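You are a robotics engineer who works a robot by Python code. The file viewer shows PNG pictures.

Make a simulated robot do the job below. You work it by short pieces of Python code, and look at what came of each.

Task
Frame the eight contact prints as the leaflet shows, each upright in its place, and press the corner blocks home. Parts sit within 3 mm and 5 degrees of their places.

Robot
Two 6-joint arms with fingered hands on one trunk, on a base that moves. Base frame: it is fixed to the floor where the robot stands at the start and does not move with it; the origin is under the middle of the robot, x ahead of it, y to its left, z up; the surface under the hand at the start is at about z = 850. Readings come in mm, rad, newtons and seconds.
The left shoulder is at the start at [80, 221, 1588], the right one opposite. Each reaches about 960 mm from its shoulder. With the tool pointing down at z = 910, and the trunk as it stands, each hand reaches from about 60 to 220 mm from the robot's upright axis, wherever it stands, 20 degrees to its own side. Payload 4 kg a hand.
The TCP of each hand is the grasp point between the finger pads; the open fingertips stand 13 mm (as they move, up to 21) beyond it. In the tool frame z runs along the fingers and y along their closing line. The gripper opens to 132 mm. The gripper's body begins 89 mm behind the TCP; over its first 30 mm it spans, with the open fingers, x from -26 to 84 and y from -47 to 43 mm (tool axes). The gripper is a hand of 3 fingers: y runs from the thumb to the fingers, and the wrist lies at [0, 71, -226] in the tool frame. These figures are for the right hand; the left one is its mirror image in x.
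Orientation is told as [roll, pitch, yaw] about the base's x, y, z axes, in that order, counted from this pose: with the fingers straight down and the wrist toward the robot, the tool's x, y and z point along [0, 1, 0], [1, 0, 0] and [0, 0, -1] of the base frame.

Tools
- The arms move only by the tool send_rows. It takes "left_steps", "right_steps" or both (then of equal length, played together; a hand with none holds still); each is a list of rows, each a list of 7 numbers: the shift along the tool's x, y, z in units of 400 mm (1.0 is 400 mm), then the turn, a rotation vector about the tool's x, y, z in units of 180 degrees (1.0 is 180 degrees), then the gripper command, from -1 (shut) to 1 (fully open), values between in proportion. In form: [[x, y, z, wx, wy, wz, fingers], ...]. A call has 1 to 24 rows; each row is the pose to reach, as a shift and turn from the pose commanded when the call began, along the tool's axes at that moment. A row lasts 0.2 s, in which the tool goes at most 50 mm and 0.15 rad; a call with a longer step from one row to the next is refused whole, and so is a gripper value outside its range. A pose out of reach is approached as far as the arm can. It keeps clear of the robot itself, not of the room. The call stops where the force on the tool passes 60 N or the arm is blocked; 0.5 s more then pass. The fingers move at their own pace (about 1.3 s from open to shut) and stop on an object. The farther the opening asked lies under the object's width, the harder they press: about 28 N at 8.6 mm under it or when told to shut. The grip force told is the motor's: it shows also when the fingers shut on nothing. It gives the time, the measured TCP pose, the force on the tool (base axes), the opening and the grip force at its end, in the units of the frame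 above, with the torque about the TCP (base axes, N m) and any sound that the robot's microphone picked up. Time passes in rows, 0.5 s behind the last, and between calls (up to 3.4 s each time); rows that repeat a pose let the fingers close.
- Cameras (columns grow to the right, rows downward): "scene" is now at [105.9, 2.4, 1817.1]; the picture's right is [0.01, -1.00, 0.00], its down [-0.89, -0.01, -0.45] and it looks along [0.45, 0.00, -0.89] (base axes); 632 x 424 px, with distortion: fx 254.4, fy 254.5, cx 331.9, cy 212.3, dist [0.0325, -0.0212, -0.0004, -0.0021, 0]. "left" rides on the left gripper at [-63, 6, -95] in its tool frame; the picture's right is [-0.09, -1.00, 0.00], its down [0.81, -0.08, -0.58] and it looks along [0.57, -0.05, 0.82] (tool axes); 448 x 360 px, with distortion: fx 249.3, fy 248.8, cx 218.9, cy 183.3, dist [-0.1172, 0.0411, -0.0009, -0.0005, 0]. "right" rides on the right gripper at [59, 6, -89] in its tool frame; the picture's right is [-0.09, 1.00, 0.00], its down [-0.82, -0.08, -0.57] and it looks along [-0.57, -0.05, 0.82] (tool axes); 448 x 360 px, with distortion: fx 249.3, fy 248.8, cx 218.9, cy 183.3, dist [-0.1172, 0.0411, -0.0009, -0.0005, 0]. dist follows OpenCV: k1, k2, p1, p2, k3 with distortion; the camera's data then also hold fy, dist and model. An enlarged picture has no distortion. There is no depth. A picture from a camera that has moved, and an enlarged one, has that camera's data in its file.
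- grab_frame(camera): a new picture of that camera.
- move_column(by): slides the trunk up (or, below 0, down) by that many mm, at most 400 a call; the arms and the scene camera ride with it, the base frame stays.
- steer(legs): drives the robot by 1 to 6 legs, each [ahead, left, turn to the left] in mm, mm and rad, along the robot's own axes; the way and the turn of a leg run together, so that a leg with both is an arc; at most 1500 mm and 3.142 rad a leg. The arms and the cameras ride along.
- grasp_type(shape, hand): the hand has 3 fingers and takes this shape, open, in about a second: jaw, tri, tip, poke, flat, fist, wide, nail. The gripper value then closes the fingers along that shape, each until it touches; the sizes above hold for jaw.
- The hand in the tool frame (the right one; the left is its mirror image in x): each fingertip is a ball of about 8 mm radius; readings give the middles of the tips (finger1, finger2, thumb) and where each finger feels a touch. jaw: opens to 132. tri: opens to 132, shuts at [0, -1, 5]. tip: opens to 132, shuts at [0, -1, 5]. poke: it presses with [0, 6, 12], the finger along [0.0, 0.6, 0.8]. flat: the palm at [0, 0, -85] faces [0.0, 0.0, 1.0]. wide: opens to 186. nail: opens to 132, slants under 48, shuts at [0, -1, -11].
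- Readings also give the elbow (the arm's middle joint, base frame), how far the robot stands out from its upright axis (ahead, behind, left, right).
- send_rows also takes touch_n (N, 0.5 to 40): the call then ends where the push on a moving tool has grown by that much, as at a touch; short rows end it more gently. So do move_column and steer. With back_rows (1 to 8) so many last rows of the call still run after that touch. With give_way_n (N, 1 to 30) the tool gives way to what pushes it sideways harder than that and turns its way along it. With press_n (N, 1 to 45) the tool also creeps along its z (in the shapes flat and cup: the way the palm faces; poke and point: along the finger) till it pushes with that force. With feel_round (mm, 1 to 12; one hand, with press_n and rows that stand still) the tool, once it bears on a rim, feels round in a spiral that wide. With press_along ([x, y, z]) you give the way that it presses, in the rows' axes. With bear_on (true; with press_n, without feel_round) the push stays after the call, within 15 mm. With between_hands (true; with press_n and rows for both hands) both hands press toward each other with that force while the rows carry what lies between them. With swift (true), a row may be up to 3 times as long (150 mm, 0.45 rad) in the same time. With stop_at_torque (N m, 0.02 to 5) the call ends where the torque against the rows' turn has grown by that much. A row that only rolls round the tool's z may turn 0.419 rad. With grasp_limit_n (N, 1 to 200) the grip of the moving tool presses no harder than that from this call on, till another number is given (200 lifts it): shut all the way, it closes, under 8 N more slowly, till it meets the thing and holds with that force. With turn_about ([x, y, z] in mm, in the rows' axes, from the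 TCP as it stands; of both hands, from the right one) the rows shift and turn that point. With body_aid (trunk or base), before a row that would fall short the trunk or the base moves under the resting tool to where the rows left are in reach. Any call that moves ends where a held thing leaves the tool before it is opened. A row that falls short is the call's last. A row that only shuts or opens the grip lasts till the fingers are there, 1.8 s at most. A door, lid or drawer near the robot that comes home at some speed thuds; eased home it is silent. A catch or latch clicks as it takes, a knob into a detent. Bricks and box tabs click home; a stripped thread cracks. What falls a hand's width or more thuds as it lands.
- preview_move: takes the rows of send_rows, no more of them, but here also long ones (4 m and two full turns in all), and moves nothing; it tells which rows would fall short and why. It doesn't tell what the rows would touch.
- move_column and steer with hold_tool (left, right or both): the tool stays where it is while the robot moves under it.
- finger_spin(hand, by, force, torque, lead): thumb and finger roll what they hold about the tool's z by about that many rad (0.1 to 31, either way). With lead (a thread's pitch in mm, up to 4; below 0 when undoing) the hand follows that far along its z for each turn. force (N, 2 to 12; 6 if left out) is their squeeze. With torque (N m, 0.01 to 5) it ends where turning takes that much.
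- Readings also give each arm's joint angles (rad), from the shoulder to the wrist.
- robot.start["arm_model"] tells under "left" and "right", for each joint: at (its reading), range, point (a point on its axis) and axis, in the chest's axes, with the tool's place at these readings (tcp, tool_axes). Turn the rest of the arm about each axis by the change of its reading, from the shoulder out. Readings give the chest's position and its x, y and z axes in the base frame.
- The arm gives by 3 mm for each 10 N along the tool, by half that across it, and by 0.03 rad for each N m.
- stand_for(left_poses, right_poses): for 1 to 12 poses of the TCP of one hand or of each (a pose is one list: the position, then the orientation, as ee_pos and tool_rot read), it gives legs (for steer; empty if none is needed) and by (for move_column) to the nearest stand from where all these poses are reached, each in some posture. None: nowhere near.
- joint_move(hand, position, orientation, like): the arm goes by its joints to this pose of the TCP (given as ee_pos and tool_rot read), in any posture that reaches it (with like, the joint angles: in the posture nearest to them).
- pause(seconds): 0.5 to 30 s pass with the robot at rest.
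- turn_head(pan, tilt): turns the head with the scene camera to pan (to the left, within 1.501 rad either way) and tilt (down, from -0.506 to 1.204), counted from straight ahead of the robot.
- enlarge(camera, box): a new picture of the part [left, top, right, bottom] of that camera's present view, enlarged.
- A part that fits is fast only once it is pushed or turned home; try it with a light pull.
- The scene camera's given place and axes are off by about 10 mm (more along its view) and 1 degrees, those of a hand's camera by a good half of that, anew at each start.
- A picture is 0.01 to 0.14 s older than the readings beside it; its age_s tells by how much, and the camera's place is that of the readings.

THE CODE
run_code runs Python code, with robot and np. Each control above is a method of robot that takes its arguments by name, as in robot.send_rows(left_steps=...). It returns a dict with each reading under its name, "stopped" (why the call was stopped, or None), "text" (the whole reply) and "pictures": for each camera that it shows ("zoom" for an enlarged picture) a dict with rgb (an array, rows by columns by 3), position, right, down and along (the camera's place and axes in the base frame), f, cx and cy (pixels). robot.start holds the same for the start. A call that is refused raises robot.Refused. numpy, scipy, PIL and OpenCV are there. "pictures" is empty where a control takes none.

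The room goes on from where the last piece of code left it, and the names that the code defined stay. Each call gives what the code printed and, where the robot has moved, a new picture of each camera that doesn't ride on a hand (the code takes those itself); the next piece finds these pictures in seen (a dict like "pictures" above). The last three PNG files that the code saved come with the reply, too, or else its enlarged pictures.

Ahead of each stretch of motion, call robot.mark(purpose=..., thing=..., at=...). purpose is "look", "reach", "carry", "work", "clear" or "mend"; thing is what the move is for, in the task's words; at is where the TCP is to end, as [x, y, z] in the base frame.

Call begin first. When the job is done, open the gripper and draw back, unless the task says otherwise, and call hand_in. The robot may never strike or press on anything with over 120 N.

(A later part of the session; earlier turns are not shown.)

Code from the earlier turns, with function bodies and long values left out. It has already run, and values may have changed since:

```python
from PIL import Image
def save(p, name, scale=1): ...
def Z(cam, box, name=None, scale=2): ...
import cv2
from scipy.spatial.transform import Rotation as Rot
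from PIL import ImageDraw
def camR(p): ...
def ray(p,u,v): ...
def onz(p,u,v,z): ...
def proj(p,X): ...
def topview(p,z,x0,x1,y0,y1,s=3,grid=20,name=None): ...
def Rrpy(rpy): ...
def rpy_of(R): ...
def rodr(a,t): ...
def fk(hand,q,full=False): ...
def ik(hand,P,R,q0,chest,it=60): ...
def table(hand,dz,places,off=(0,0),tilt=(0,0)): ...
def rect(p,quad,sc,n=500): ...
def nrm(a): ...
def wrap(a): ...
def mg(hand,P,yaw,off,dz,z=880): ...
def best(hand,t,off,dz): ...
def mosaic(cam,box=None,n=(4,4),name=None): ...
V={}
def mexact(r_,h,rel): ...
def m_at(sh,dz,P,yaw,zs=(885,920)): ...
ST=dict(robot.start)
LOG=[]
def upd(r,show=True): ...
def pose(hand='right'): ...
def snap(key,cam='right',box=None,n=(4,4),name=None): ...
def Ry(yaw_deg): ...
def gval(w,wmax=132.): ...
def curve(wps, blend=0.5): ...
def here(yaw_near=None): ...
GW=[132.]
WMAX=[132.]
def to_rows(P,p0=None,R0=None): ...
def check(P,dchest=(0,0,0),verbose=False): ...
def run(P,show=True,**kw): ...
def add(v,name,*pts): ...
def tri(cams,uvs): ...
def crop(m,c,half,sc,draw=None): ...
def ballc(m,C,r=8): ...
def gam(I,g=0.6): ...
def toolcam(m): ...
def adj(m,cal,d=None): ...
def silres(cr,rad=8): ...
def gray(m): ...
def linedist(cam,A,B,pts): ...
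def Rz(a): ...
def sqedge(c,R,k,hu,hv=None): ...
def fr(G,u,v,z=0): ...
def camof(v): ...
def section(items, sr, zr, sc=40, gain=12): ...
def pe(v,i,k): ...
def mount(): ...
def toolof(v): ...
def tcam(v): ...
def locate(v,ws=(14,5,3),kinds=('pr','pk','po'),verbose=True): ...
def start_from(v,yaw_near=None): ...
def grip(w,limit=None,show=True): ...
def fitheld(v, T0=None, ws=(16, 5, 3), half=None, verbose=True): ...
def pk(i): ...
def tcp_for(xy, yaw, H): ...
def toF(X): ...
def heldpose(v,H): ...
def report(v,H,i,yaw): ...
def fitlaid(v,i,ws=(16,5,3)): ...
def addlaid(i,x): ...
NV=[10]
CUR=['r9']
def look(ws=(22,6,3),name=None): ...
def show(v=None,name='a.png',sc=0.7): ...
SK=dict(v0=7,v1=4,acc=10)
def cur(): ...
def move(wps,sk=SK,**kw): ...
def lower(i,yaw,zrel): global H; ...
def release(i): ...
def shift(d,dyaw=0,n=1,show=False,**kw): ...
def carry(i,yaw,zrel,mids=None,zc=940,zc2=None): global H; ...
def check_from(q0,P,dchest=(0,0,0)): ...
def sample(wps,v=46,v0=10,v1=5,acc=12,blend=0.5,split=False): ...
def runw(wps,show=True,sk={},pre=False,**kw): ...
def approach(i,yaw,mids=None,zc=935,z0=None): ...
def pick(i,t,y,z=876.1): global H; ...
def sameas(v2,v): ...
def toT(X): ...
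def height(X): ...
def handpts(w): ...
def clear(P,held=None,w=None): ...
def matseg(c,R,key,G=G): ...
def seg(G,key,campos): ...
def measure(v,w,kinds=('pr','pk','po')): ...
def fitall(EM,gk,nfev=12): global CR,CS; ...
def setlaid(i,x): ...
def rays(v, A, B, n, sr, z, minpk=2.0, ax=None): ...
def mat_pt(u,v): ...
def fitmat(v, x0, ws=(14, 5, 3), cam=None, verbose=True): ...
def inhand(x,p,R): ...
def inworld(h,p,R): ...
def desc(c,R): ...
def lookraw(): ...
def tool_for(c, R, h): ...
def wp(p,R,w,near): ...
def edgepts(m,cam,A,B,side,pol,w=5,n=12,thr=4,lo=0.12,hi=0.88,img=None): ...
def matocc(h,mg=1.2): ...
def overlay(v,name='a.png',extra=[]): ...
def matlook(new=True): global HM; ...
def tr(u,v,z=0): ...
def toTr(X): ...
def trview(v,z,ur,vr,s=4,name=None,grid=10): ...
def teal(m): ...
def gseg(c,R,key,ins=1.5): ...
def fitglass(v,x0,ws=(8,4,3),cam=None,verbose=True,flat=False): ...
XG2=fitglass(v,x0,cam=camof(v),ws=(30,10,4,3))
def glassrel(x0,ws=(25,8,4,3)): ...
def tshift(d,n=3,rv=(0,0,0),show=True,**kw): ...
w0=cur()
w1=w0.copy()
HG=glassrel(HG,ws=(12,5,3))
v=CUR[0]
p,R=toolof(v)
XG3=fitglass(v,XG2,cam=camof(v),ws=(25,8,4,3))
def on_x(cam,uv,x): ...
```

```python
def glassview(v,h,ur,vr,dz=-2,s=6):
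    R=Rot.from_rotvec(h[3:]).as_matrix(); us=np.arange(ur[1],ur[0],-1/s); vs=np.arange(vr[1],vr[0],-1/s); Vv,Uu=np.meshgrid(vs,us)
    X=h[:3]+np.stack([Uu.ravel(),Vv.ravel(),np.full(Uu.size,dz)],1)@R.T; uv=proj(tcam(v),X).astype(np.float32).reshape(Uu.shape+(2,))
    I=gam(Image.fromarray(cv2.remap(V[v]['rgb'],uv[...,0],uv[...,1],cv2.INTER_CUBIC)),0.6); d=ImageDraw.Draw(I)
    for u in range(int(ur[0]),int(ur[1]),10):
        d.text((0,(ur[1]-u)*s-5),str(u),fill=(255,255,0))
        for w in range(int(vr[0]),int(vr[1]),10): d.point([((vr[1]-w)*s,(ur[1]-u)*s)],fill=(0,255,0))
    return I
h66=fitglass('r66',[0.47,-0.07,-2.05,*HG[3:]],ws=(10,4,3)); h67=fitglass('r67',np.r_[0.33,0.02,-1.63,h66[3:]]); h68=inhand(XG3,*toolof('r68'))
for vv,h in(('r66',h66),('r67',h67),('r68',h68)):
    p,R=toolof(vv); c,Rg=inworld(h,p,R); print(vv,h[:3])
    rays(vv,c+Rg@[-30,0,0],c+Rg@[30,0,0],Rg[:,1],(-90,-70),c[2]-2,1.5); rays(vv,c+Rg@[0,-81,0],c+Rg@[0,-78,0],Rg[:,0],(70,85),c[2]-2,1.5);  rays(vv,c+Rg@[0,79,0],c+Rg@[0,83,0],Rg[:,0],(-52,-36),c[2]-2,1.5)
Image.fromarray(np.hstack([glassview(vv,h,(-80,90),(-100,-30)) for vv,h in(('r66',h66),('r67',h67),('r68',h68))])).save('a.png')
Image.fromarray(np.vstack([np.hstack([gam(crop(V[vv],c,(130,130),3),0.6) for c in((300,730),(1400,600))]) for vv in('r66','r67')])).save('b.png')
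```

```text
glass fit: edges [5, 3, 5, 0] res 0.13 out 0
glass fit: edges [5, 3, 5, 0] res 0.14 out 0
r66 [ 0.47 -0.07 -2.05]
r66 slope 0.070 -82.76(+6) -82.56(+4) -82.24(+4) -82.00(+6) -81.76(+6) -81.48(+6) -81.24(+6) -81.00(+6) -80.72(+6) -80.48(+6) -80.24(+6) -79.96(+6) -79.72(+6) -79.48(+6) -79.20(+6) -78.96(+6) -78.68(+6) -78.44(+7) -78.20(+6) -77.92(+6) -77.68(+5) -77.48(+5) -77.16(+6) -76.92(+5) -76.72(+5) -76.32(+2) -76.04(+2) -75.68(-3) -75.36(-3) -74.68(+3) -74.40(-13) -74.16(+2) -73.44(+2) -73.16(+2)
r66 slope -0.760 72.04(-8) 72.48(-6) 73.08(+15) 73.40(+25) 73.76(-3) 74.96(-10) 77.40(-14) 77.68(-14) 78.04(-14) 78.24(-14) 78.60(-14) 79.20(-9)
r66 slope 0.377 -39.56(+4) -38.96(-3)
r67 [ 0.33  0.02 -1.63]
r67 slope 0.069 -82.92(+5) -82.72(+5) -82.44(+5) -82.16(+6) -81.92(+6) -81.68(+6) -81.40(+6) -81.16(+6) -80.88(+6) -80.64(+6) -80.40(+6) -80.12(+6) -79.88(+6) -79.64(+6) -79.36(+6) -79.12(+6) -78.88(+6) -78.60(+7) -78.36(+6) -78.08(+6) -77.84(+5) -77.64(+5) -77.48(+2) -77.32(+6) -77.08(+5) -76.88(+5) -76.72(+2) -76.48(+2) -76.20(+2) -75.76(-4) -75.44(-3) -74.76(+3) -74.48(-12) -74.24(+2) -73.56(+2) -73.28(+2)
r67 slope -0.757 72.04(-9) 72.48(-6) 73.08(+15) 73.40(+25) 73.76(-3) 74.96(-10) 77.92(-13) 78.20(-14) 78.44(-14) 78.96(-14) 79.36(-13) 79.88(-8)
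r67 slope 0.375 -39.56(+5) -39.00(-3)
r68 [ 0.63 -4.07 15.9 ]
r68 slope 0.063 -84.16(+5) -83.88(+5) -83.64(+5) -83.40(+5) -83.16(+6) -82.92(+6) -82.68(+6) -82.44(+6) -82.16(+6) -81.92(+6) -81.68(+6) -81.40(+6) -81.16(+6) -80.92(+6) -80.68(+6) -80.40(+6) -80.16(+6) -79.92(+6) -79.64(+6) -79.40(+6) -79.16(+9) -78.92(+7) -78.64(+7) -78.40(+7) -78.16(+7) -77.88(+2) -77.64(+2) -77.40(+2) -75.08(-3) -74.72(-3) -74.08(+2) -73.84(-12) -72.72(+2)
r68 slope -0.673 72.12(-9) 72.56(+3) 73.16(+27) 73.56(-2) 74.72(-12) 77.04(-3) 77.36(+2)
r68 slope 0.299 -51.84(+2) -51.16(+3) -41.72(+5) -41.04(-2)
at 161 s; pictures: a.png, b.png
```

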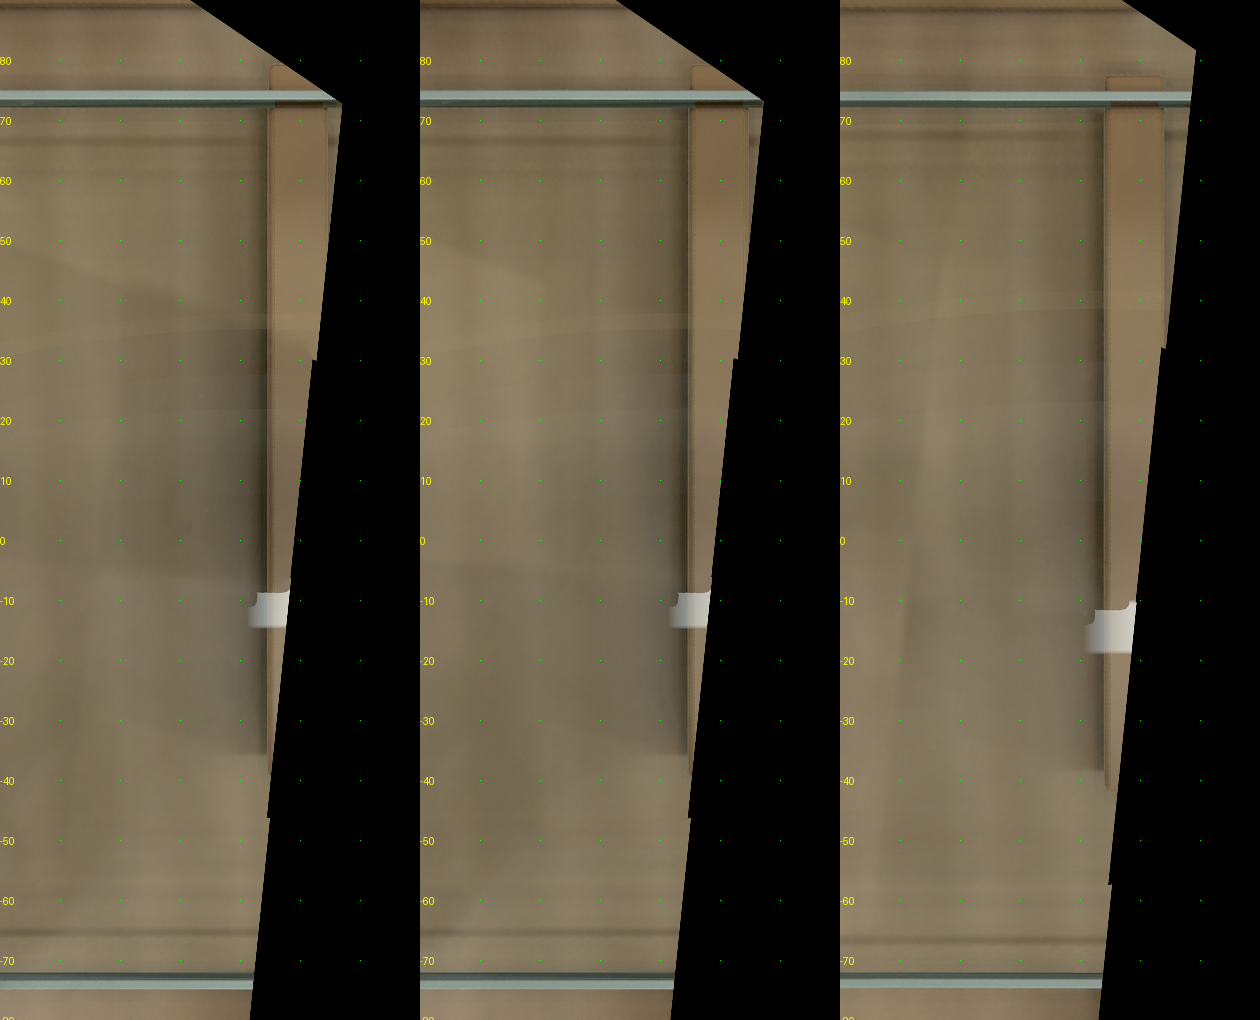

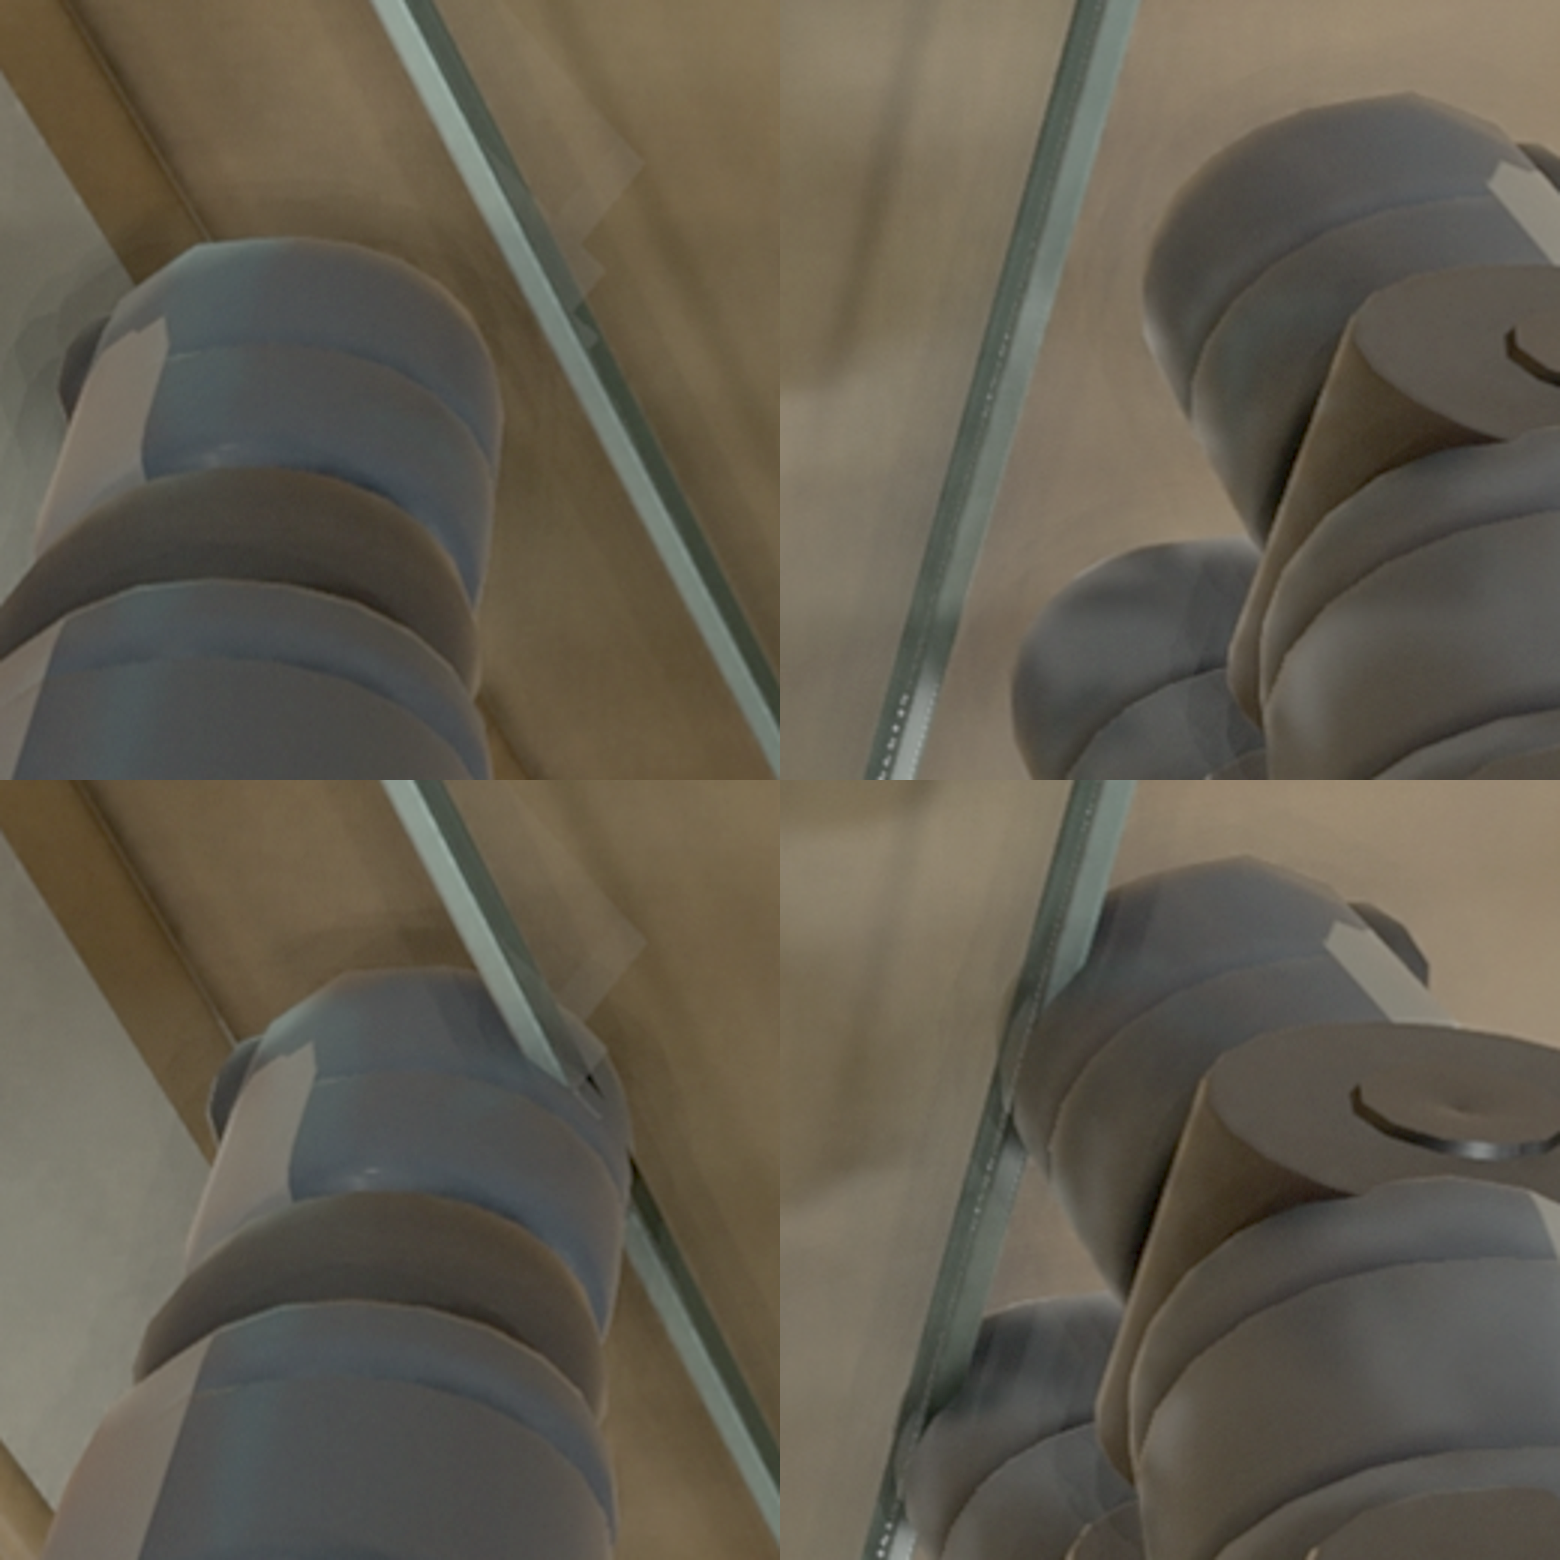

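```python
def axis_from_sil(cam,L,Rr):
    # two outline lines of a round link -> its direction
    ns=[]
    for a,b in(L,Rr): n=np.cross(ray(cam,*a)[1],ray(cam,*b)[1]); ns.append(n/np.linalg.norm(n))
    mid=ns[0]+ns[1]*np.sign(ns[0]@ns[1]); d=np.cross(mid,[1,0,0]); d/=np.linalg.norm(d); d*=np.sign(d[2]); return np.degrees(np.arctan2(d[1],d[2])),[np.degrees(np.arctan2(*(lambda e:e*np.sign(e[2]))(np.cross(n,[1,0,0]))[1:])) for n in ns]
c=tcam('r67'); f=lambda p:(170+p[0]/3,600+(p[1]-780)/3)
print('thumb r67',axis_from_sil(c,[f((245,1105)),f((187,1250))],[f((630,1190)),f((607,1325))]))
f2=lambda p:(1270+(p[0]-780)/3,470+(p[1]-780)/3)
print('finger r67',axis_from_sil(c,[f2((1040,1160)),f2((1105,1300))],[f2((1365,920)),f2((1455,1022))]))
for l in LOG[-8:]: print(l.get('right_gripper_width'),l.get('right_grip_force'),l.get('right_fingertips'),l.get('right_touch'))
```

```text
thumb r67 (np.float64(-18.29859832212651), [np.float64(-18.29060338150782), np.float64(-18.30558280075783)])
finger r67 (np.float64(13.97887409906517), [np.float64(14.977144713358612), np.float64(12.766964437775806)])
186.1 0.1 [[11.9, 102.3, -11.9], [-11.6, 101.7, -13.3], [0.4, -102.7, -15.5]] None
152.6 0.0 [[11.3, 85.3, -1.0], [-11.9, 84.7, -1.2], [-0.6, -86.5, -3.1]] None
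152.4 0.0 [[11.3, 85.3, -1.0], [-11.9, 84.7, -1.2], [0.7, -86.7, -3.3]] [None, None, [-0.3, -86.8, 4.5]]
151.1 0.0 [[11.3, 85.3, -1.0], [-11.9, 84.7, -1.2], [0.7, -86.7, -3.3]] [None, None, [0.0, -87.0, 4.5]]
158.2 0.1 [[11.6, 86.1, -2.8], [-11.4, 84.2, -2.6], [0.4, -85.7, -2.3]] None
158.2 0.0 [[11.6, 86.1, -2.8], [-11.4, 84.2, -2.6], [0.4, -85.7, -2.3]] None
148.2 7.9 [[11.6, 80.4, 1.0], [-12.3, 79.9, 1.7], [0.0, -82.1, 0.9]] [[12.7, 73.7, 0.2], [-12.5, 73.1, 1.2], [-0.2, -73.1, -0.4]]
117.6 0.1 [[11.6, 64.7, 6.6], [-11.2, 65.9, 5.8], [0.2, -66.6, 5.0]] None
at 161 s; pictures: none, as the robot has not moved
```

```python
p,R=toolof('r68'); c,Rg=inworld(h68,p,R); yG=180+Rot.from_matrix(Rg).as_euler('xyz',degrees=True)[2]
RT=Rrpy(np.radians([0,-1.5,yG])); pT=c-RT@[0,-0.5,-6.85]; print(pT,yG)
robot.mark(purpose="mend",thing="glass",at=[float(a) for a in pT])
w0=cur(); w0[6]=0
hov=np.r_[pT[:2],w0[2]+2,0,-1.5,yG,157]
P=np.array([np.r_[w0[:6]+(hov[:6]-w0[:6])*k,157] for k in(0.3,0.6,0.85,1,1,1,1,1)]); print(check(P))
upd(robot.send_rows(right_steps=to_rows(P,w0[:3],Rrpy(np.radians(w0[3:6]))))); GW[0]=157
HG=glassrel(np.r_[c,Rot.from_matrix(Rg).as_rotvec()]); show()
```

```text
[754.8  244.09 870.2 ] 175.1634758539181
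[0.42 0.42 0.41 0.41 0.41 0.41 0.41 0.41]
t 162.8 stop: None | pos [755.4, 245.1, 893.7] rot [  0.    -1.09 174.98] F [-0.5, 0.1, 1.1] w 154.5 gf 0.0
    right_mean force: [-0.02, -0.19, 0.08] | right_wrist_torque: [0.03, 0.01, -0.03] | right_fingertips: [[11.8, 85.6, -2.1], [-12.4, 85.9, -1.6], [-0.2, -86.5, -2.8]] | right_joint angles: [-0.403, 0.668, 0.0, 1.03, -0.34, -1.101, -2.587] | right joints allow a turn about the tool's z of: [1.047, -0.349] | robot x, y, heading: [49.0, 231.9, 0.004] | chest position: [52.7, 231.2, 1387.2]
glass fit: edges [5, 3, 5, 0] res 0.11 out 0
glass in hand [-0.23 -1.1  17.91] world at [757.7  245.13 875.73] tilt [ 0.04 -0.03] yaw -4.81
  glass mid at real tool z: fingers [np.float64(21.51), np.float64(21.52)] thumb 18.8 yaw in hand 0.11
at 163 s; pictures: scene, a.png
```

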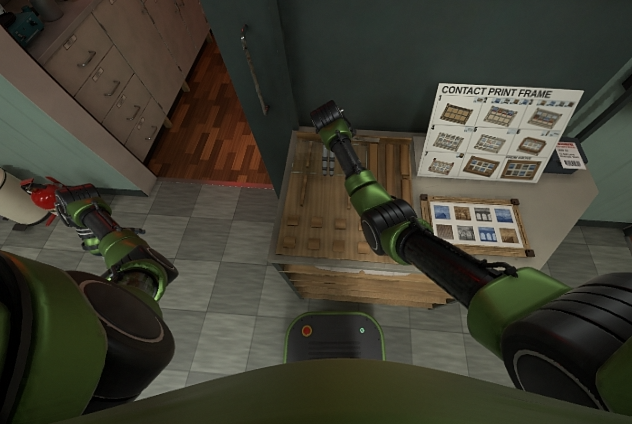

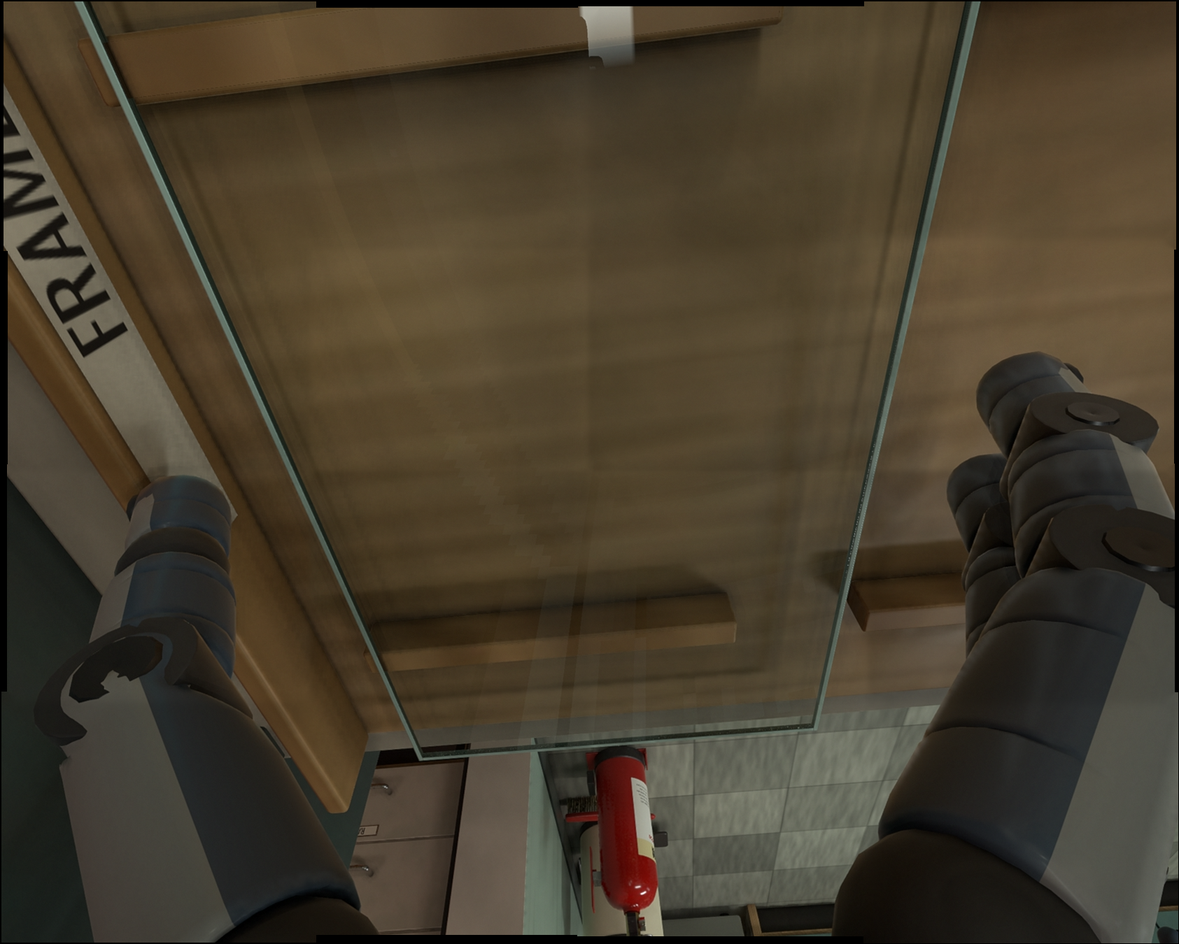

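```python
rows=[[-0.2*k/400,-0.5*k/400,24.5*k/400,0,0,0,gval(157,186)] for k in(0.2,0.42,0.64,0.83,0.95,1)]
r=upd(robot.send_rows(right_steps=rows,touch_n=3))
h0=HG.copy(); h0[:3]-=[-0.2,-0.5,24.5]; HG=glassrel(h0)
if not r['stopped'] and abs(HG[1]+0.5)<1.5:
    grip(0,20); HG=glassrel(HG,ws=(14,5,3))
show()
```

```text
t 164.5 stop: None | pos [755.9, 244.3, 868.9] rot [  0.    -1.09 174.98] F [0.5, 0.8, -0.4] w 154.6 gf 0.1
    right_wrist_torque: [0.0, -0.01, -0.02] | right_fingertips: [[11.8, 85.6, -2.1], [-12.4, 85.9, -1.6], [-0.2, -86.5, -2.8]] | right_joint angles: [-0.403, 0.672, 0.0, 0.955, -0.353, -1.033, -2.559] | right joints allow a turn about the tool's z of: [0.873, -0.349] | robot x, y, heading: [49.0, 231.9, 0.004] | chest position: [52.7, 231.2, 1387.2]
glass fit: edges [5, 3, 5, 0] res 0.13 out 0
glass in hand [-0.1  -0.72 -6.92] world at [755.36 243.97 876.56] tilt [0.06 0.03] yaw -4.91
  glass mid at real tool z: fingers [np.float64(-3.31), np.float64(-3.3)] thumb -6.03 yaw in hand 0.1
t 165.6 stop: None | pos [755.9, 245.2, 871.5] rot [ -0.06  -0.74 175.04] F [-0.2, -1.1, 2.7] w 150.1 gf 20.1
    right_mean force: [-0.24, -0.2, 0.92] | right_wrist_torque: [-0.03, -0.14, 0.01] | right_fingertips: [[12.0, 80.4, 1.0], [-12.1, 80.7, 0.8], [-0.3, -81.1, -0.3]] | right_touch: [[11.9, 75.4, -3.4], [-11.7, 75.4, -3.6], [-0.5, -72.3, -4.9]] | right_joint angles: [-0.403, 0.67, 0.0, 0.96, -0.354, -1.033, -2.559] | right joints allow a turn about the tool's z of: [0.873, -0.349] | robot x, y, heading: [49.0, 231.9, 0.004] | chest position: [51.2, 231.4, 1387.5]
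glass fit: edges [5, 3, 5, 0] res 0.17 out 0
glass in hand [ 0.03  0.38 -5.01] world at [754.46 244.19 875.87] tilt [-0.   -0.01] yaw -4.85
  glass mid at real tool z: fingers [np.float64(-1.66), np.float64(-1.63)] thumb -3.88 yaw in hand 0.08
at 166 s; pictures: scene, a.png
```

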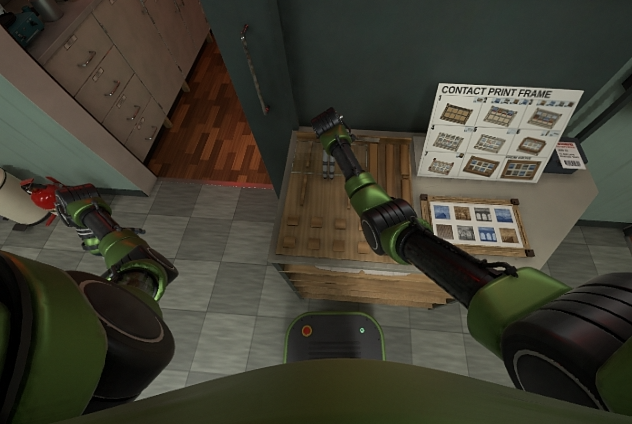

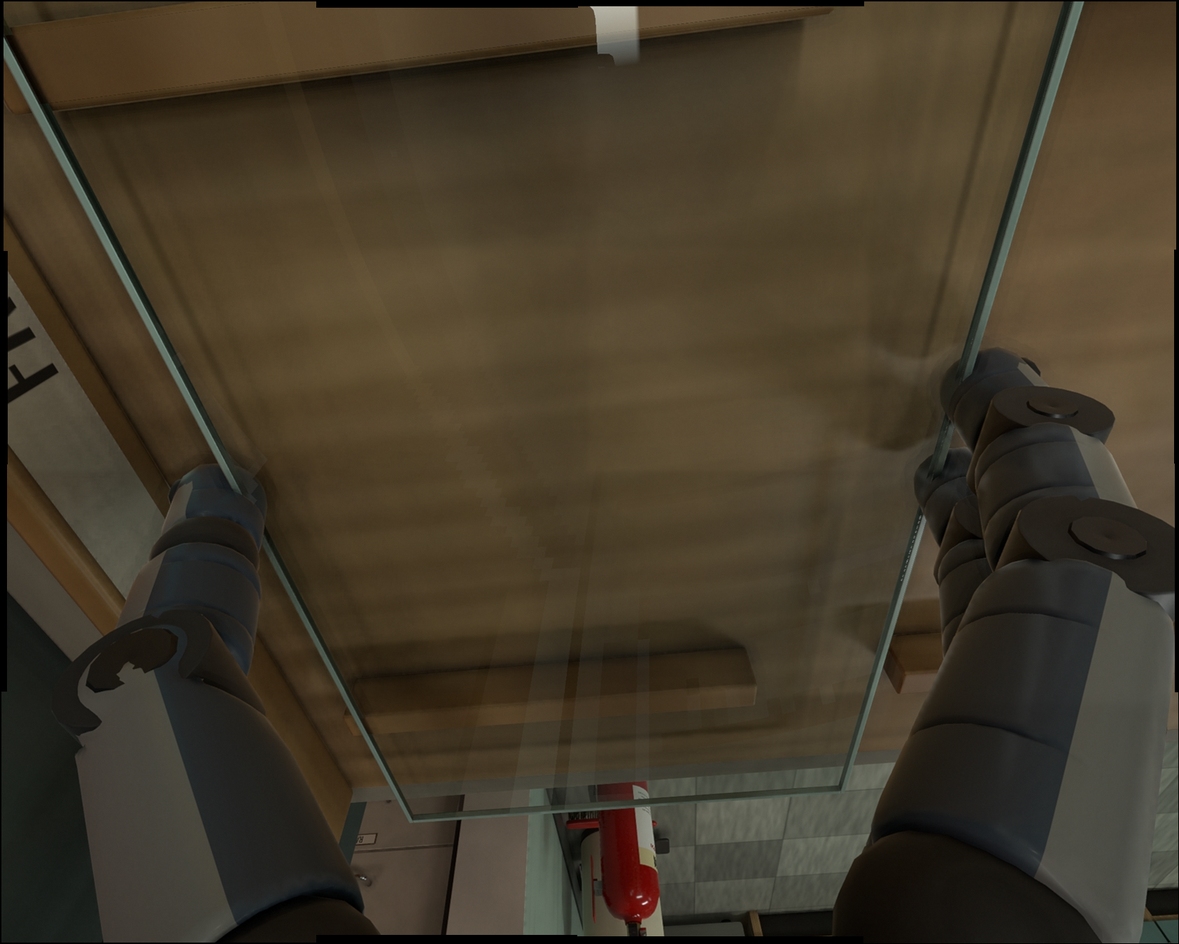

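```python
robot.mark(purpose="carry",thing="glass",at=[492.3,-220.5,879])
rows=[[0,0,-z/400,0,0,0,-1] for z in(2,5,8,10,10,10)]
r=upd(robot.send_rows(right_steps=rows))
if r['stopped']: upd(robot.send_rows(right_steps=[[0,0,0,0,0,0,gval(150,186)]])); GW[0]=150
HG1=glassrel(HG,ws=(14,5,3)); show()
```

```text
t 167.4 stop: None | pos [758.4, 245.8, 888.2] rot [ -0.23   0.92 175.1 ] F [-4.0, -0.3, 14.8] w 117.9 gf 20.5
    right_mean force: [-2.22, 0.27, 8.9] | right_wrist_torque: [-0.14, -1.09, -0.03] | right_fingertips: [[12.5, 61.1, 8.1], [-12.3, 59.8, 6.3], [-0.6, -61.2, 6.3]] | right_touch: [[12.0, 56.0, 2.7], [-11.2, 55.8, 3.0], [0.2, -65.4, 14.5]] | right_joint angles: [-0.407, 0.658, 0.0, 1.021, -0.363, -1.054, -2.564] | right joints allow a turn about the tool's z of: [0.873, -0.349] | robot x, y, heading: [48.9, 231.9, 0.004] | chest position: [50.5, 232.4, 1387.6]
glass fit: edges [4, 1, 0, 0] res 0.07 out 0
glass in hand [ 1.05 -2.35 -5.16] world at [758.05 244.86 892.92] tilt [-0.54 -0.61] yaw -5.82
  glass mid at real tool z: fingers [np.float64(-3.43), np.float64(-3.09)] thumb -2.55 yaw in hand -0.92
at 167 s; pictures: scene, a.png
```

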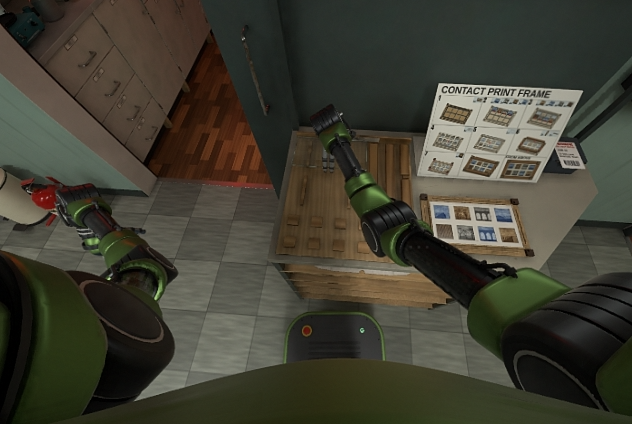

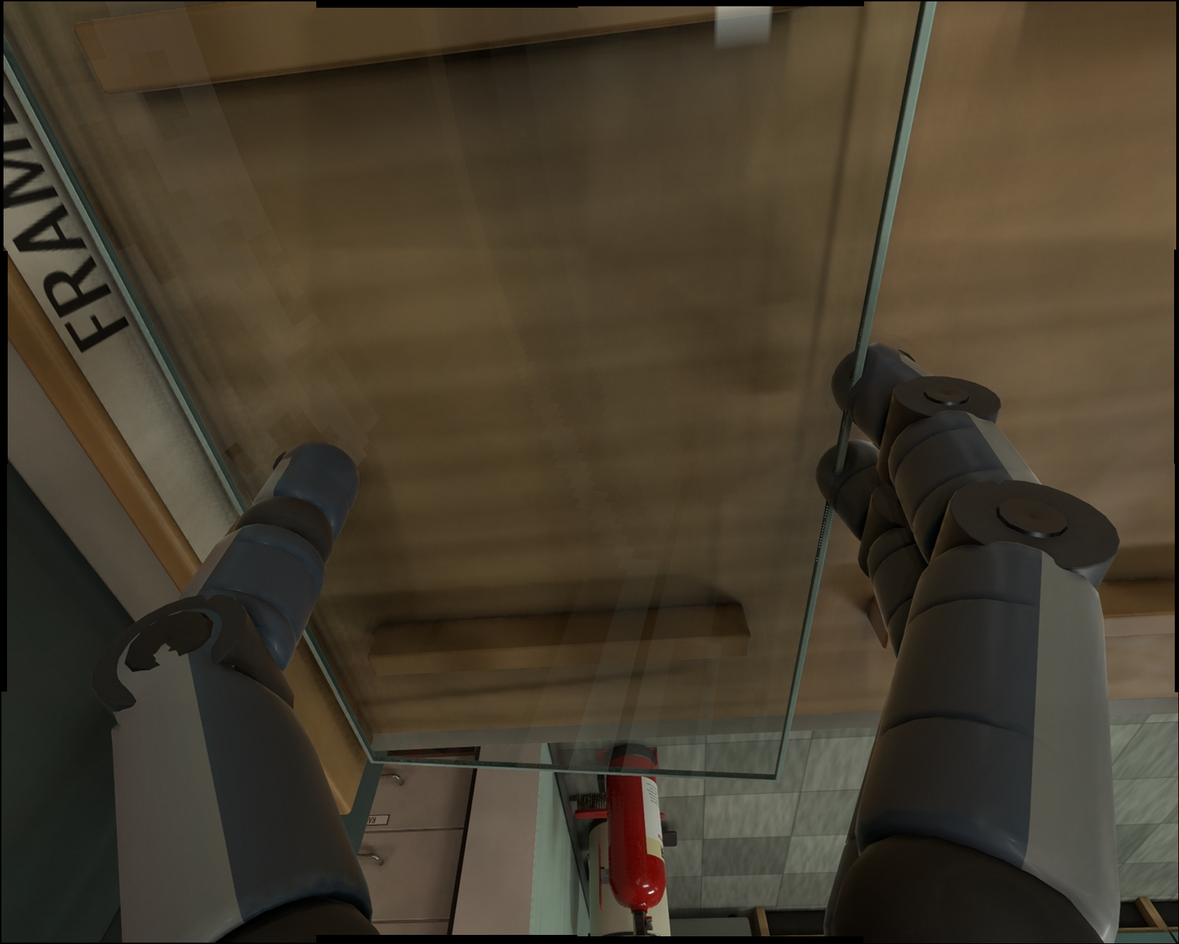

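```python
import inspect
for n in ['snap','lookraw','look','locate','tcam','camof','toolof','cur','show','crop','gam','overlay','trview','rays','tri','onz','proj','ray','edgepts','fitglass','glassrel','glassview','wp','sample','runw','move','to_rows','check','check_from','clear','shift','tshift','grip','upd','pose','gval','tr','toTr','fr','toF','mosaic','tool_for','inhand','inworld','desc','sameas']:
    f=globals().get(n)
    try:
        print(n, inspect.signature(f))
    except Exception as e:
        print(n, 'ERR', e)
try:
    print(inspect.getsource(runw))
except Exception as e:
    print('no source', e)
print(list(V.keys()))
print(CUR, NV, WMAX, SK)
print(ST.keys() if hasattr(ST,'keys') else ST)
```

```text
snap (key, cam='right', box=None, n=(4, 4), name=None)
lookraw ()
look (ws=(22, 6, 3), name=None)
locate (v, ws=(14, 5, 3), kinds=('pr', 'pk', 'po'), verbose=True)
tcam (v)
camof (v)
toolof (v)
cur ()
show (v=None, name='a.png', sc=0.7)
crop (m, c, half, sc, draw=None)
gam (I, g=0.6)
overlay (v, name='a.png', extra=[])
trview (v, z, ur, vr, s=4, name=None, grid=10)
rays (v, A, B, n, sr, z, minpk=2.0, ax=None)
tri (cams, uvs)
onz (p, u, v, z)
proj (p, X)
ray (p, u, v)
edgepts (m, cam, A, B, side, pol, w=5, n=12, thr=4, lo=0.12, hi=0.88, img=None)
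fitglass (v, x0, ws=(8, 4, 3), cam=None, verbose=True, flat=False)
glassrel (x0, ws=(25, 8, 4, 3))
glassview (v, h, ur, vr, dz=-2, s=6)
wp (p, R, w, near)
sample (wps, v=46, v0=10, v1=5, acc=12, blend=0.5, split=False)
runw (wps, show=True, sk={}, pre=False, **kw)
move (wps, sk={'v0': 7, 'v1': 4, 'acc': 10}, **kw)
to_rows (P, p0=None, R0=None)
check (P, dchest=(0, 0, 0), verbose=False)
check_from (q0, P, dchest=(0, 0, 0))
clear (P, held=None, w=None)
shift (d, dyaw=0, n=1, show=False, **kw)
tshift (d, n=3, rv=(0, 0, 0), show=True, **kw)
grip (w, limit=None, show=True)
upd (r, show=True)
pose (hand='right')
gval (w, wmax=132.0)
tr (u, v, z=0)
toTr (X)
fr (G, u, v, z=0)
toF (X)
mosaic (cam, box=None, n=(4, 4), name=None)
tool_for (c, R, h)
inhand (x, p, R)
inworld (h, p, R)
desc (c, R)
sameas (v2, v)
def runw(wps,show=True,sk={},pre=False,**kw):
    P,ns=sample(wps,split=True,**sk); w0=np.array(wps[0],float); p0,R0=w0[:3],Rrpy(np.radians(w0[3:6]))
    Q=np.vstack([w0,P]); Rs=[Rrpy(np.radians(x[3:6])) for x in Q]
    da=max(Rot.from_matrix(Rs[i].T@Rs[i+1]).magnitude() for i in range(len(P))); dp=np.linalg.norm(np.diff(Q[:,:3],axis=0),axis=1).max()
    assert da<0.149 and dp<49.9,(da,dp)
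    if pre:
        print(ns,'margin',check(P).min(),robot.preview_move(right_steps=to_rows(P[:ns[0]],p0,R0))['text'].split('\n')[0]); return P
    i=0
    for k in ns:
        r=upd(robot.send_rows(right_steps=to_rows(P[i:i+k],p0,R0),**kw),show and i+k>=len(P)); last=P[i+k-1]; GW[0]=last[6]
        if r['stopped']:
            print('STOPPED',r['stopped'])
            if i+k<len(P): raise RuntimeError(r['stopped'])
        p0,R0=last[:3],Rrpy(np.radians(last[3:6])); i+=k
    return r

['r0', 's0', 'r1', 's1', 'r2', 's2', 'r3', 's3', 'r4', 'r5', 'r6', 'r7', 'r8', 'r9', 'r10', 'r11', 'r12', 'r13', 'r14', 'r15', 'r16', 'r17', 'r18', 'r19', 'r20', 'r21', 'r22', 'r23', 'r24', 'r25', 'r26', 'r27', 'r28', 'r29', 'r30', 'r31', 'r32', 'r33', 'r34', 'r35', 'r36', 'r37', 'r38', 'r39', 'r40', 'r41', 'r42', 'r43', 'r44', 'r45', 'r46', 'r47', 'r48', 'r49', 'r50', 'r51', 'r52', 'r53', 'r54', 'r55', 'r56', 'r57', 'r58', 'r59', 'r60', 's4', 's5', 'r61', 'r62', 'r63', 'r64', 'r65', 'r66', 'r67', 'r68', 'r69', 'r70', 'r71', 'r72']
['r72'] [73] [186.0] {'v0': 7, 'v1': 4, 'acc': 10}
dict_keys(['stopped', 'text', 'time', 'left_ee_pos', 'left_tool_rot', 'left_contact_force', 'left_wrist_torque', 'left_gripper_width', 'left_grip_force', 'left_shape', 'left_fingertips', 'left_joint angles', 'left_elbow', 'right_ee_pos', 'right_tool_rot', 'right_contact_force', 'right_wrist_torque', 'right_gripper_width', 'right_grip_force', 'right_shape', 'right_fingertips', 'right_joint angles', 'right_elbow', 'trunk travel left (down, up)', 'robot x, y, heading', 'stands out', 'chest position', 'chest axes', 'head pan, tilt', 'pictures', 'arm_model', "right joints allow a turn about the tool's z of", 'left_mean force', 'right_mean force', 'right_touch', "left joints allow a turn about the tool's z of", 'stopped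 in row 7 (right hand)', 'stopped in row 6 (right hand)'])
at 167 s; pictures: none, as the robot has not moved
```

```python
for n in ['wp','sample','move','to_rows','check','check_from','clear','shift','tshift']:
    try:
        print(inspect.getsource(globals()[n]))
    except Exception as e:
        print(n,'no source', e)
m=V['r72']; print(m['rgb'].shape)
Image.fromarray(gam(m['rgb'])).resize((int(m['rgb'].shape[1]*0.7),int(m['rgb'].shape[0]*0.7))).save('a.png')
```

```text
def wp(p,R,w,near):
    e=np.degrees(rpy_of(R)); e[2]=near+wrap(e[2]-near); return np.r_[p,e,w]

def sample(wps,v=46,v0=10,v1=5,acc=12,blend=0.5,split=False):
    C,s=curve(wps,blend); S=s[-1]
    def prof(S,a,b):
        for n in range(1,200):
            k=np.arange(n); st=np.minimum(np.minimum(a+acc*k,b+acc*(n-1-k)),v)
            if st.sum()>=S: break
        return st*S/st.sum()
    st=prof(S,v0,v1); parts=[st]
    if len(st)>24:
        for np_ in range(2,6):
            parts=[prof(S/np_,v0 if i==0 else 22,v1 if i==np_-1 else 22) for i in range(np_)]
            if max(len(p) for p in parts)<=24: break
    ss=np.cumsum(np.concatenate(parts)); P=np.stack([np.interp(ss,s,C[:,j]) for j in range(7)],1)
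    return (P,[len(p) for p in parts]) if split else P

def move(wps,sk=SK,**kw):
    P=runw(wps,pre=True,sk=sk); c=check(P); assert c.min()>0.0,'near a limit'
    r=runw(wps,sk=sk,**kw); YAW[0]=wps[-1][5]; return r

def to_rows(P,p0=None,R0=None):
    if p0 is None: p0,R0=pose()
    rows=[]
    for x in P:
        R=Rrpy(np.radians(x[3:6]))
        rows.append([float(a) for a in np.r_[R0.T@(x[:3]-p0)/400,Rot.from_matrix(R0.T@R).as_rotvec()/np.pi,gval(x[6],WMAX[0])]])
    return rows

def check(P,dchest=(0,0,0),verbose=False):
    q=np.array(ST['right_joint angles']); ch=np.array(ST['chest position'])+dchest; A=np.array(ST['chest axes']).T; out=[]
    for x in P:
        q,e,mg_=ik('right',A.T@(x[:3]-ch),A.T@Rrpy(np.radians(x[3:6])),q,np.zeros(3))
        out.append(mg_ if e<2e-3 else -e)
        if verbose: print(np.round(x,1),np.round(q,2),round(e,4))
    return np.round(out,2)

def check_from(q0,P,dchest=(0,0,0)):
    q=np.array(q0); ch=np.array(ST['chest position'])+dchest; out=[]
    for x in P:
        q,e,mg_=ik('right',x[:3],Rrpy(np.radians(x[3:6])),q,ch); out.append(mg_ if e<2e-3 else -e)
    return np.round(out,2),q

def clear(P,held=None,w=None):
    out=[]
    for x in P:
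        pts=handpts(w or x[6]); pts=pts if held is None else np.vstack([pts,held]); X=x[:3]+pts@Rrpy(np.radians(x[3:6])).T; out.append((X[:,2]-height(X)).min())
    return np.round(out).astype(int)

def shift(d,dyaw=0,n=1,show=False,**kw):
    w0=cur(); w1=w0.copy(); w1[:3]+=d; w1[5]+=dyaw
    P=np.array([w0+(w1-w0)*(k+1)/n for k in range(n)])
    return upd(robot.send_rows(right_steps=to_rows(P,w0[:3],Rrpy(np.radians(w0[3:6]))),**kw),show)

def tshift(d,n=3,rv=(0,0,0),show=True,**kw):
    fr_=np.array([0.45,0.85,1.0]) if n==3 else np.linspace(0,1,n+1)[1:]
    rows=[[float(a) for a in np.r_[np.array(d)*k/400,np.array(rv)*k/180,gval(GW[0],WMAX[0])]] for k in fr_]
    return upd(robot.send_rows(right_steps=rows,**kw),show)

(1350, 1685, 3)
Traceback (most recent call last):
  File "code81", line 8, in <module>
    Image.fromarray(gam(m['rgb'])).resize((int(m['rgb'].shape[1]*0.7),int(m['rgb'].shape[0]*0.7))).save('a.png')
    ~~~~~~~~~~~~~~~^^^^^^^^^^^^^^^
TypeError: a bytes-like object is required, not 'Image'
at 167 s; pictures: none, as the robot has not moved
```

```python
snap('s6','scene')
m=V['r72']
gam(Image.fromarray(m['rgb'])).resize((int(m['rgb'].shape[1]*0.8),int(m['rgb'].shape[0]*0.8))).save('a.png')
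I=Image.fromarray(V['s6']['rgb']); print(I.size); I.save('b.png')
```

```text
(1851, 1161)
at 167 s; pictures: a.png, b.png
```

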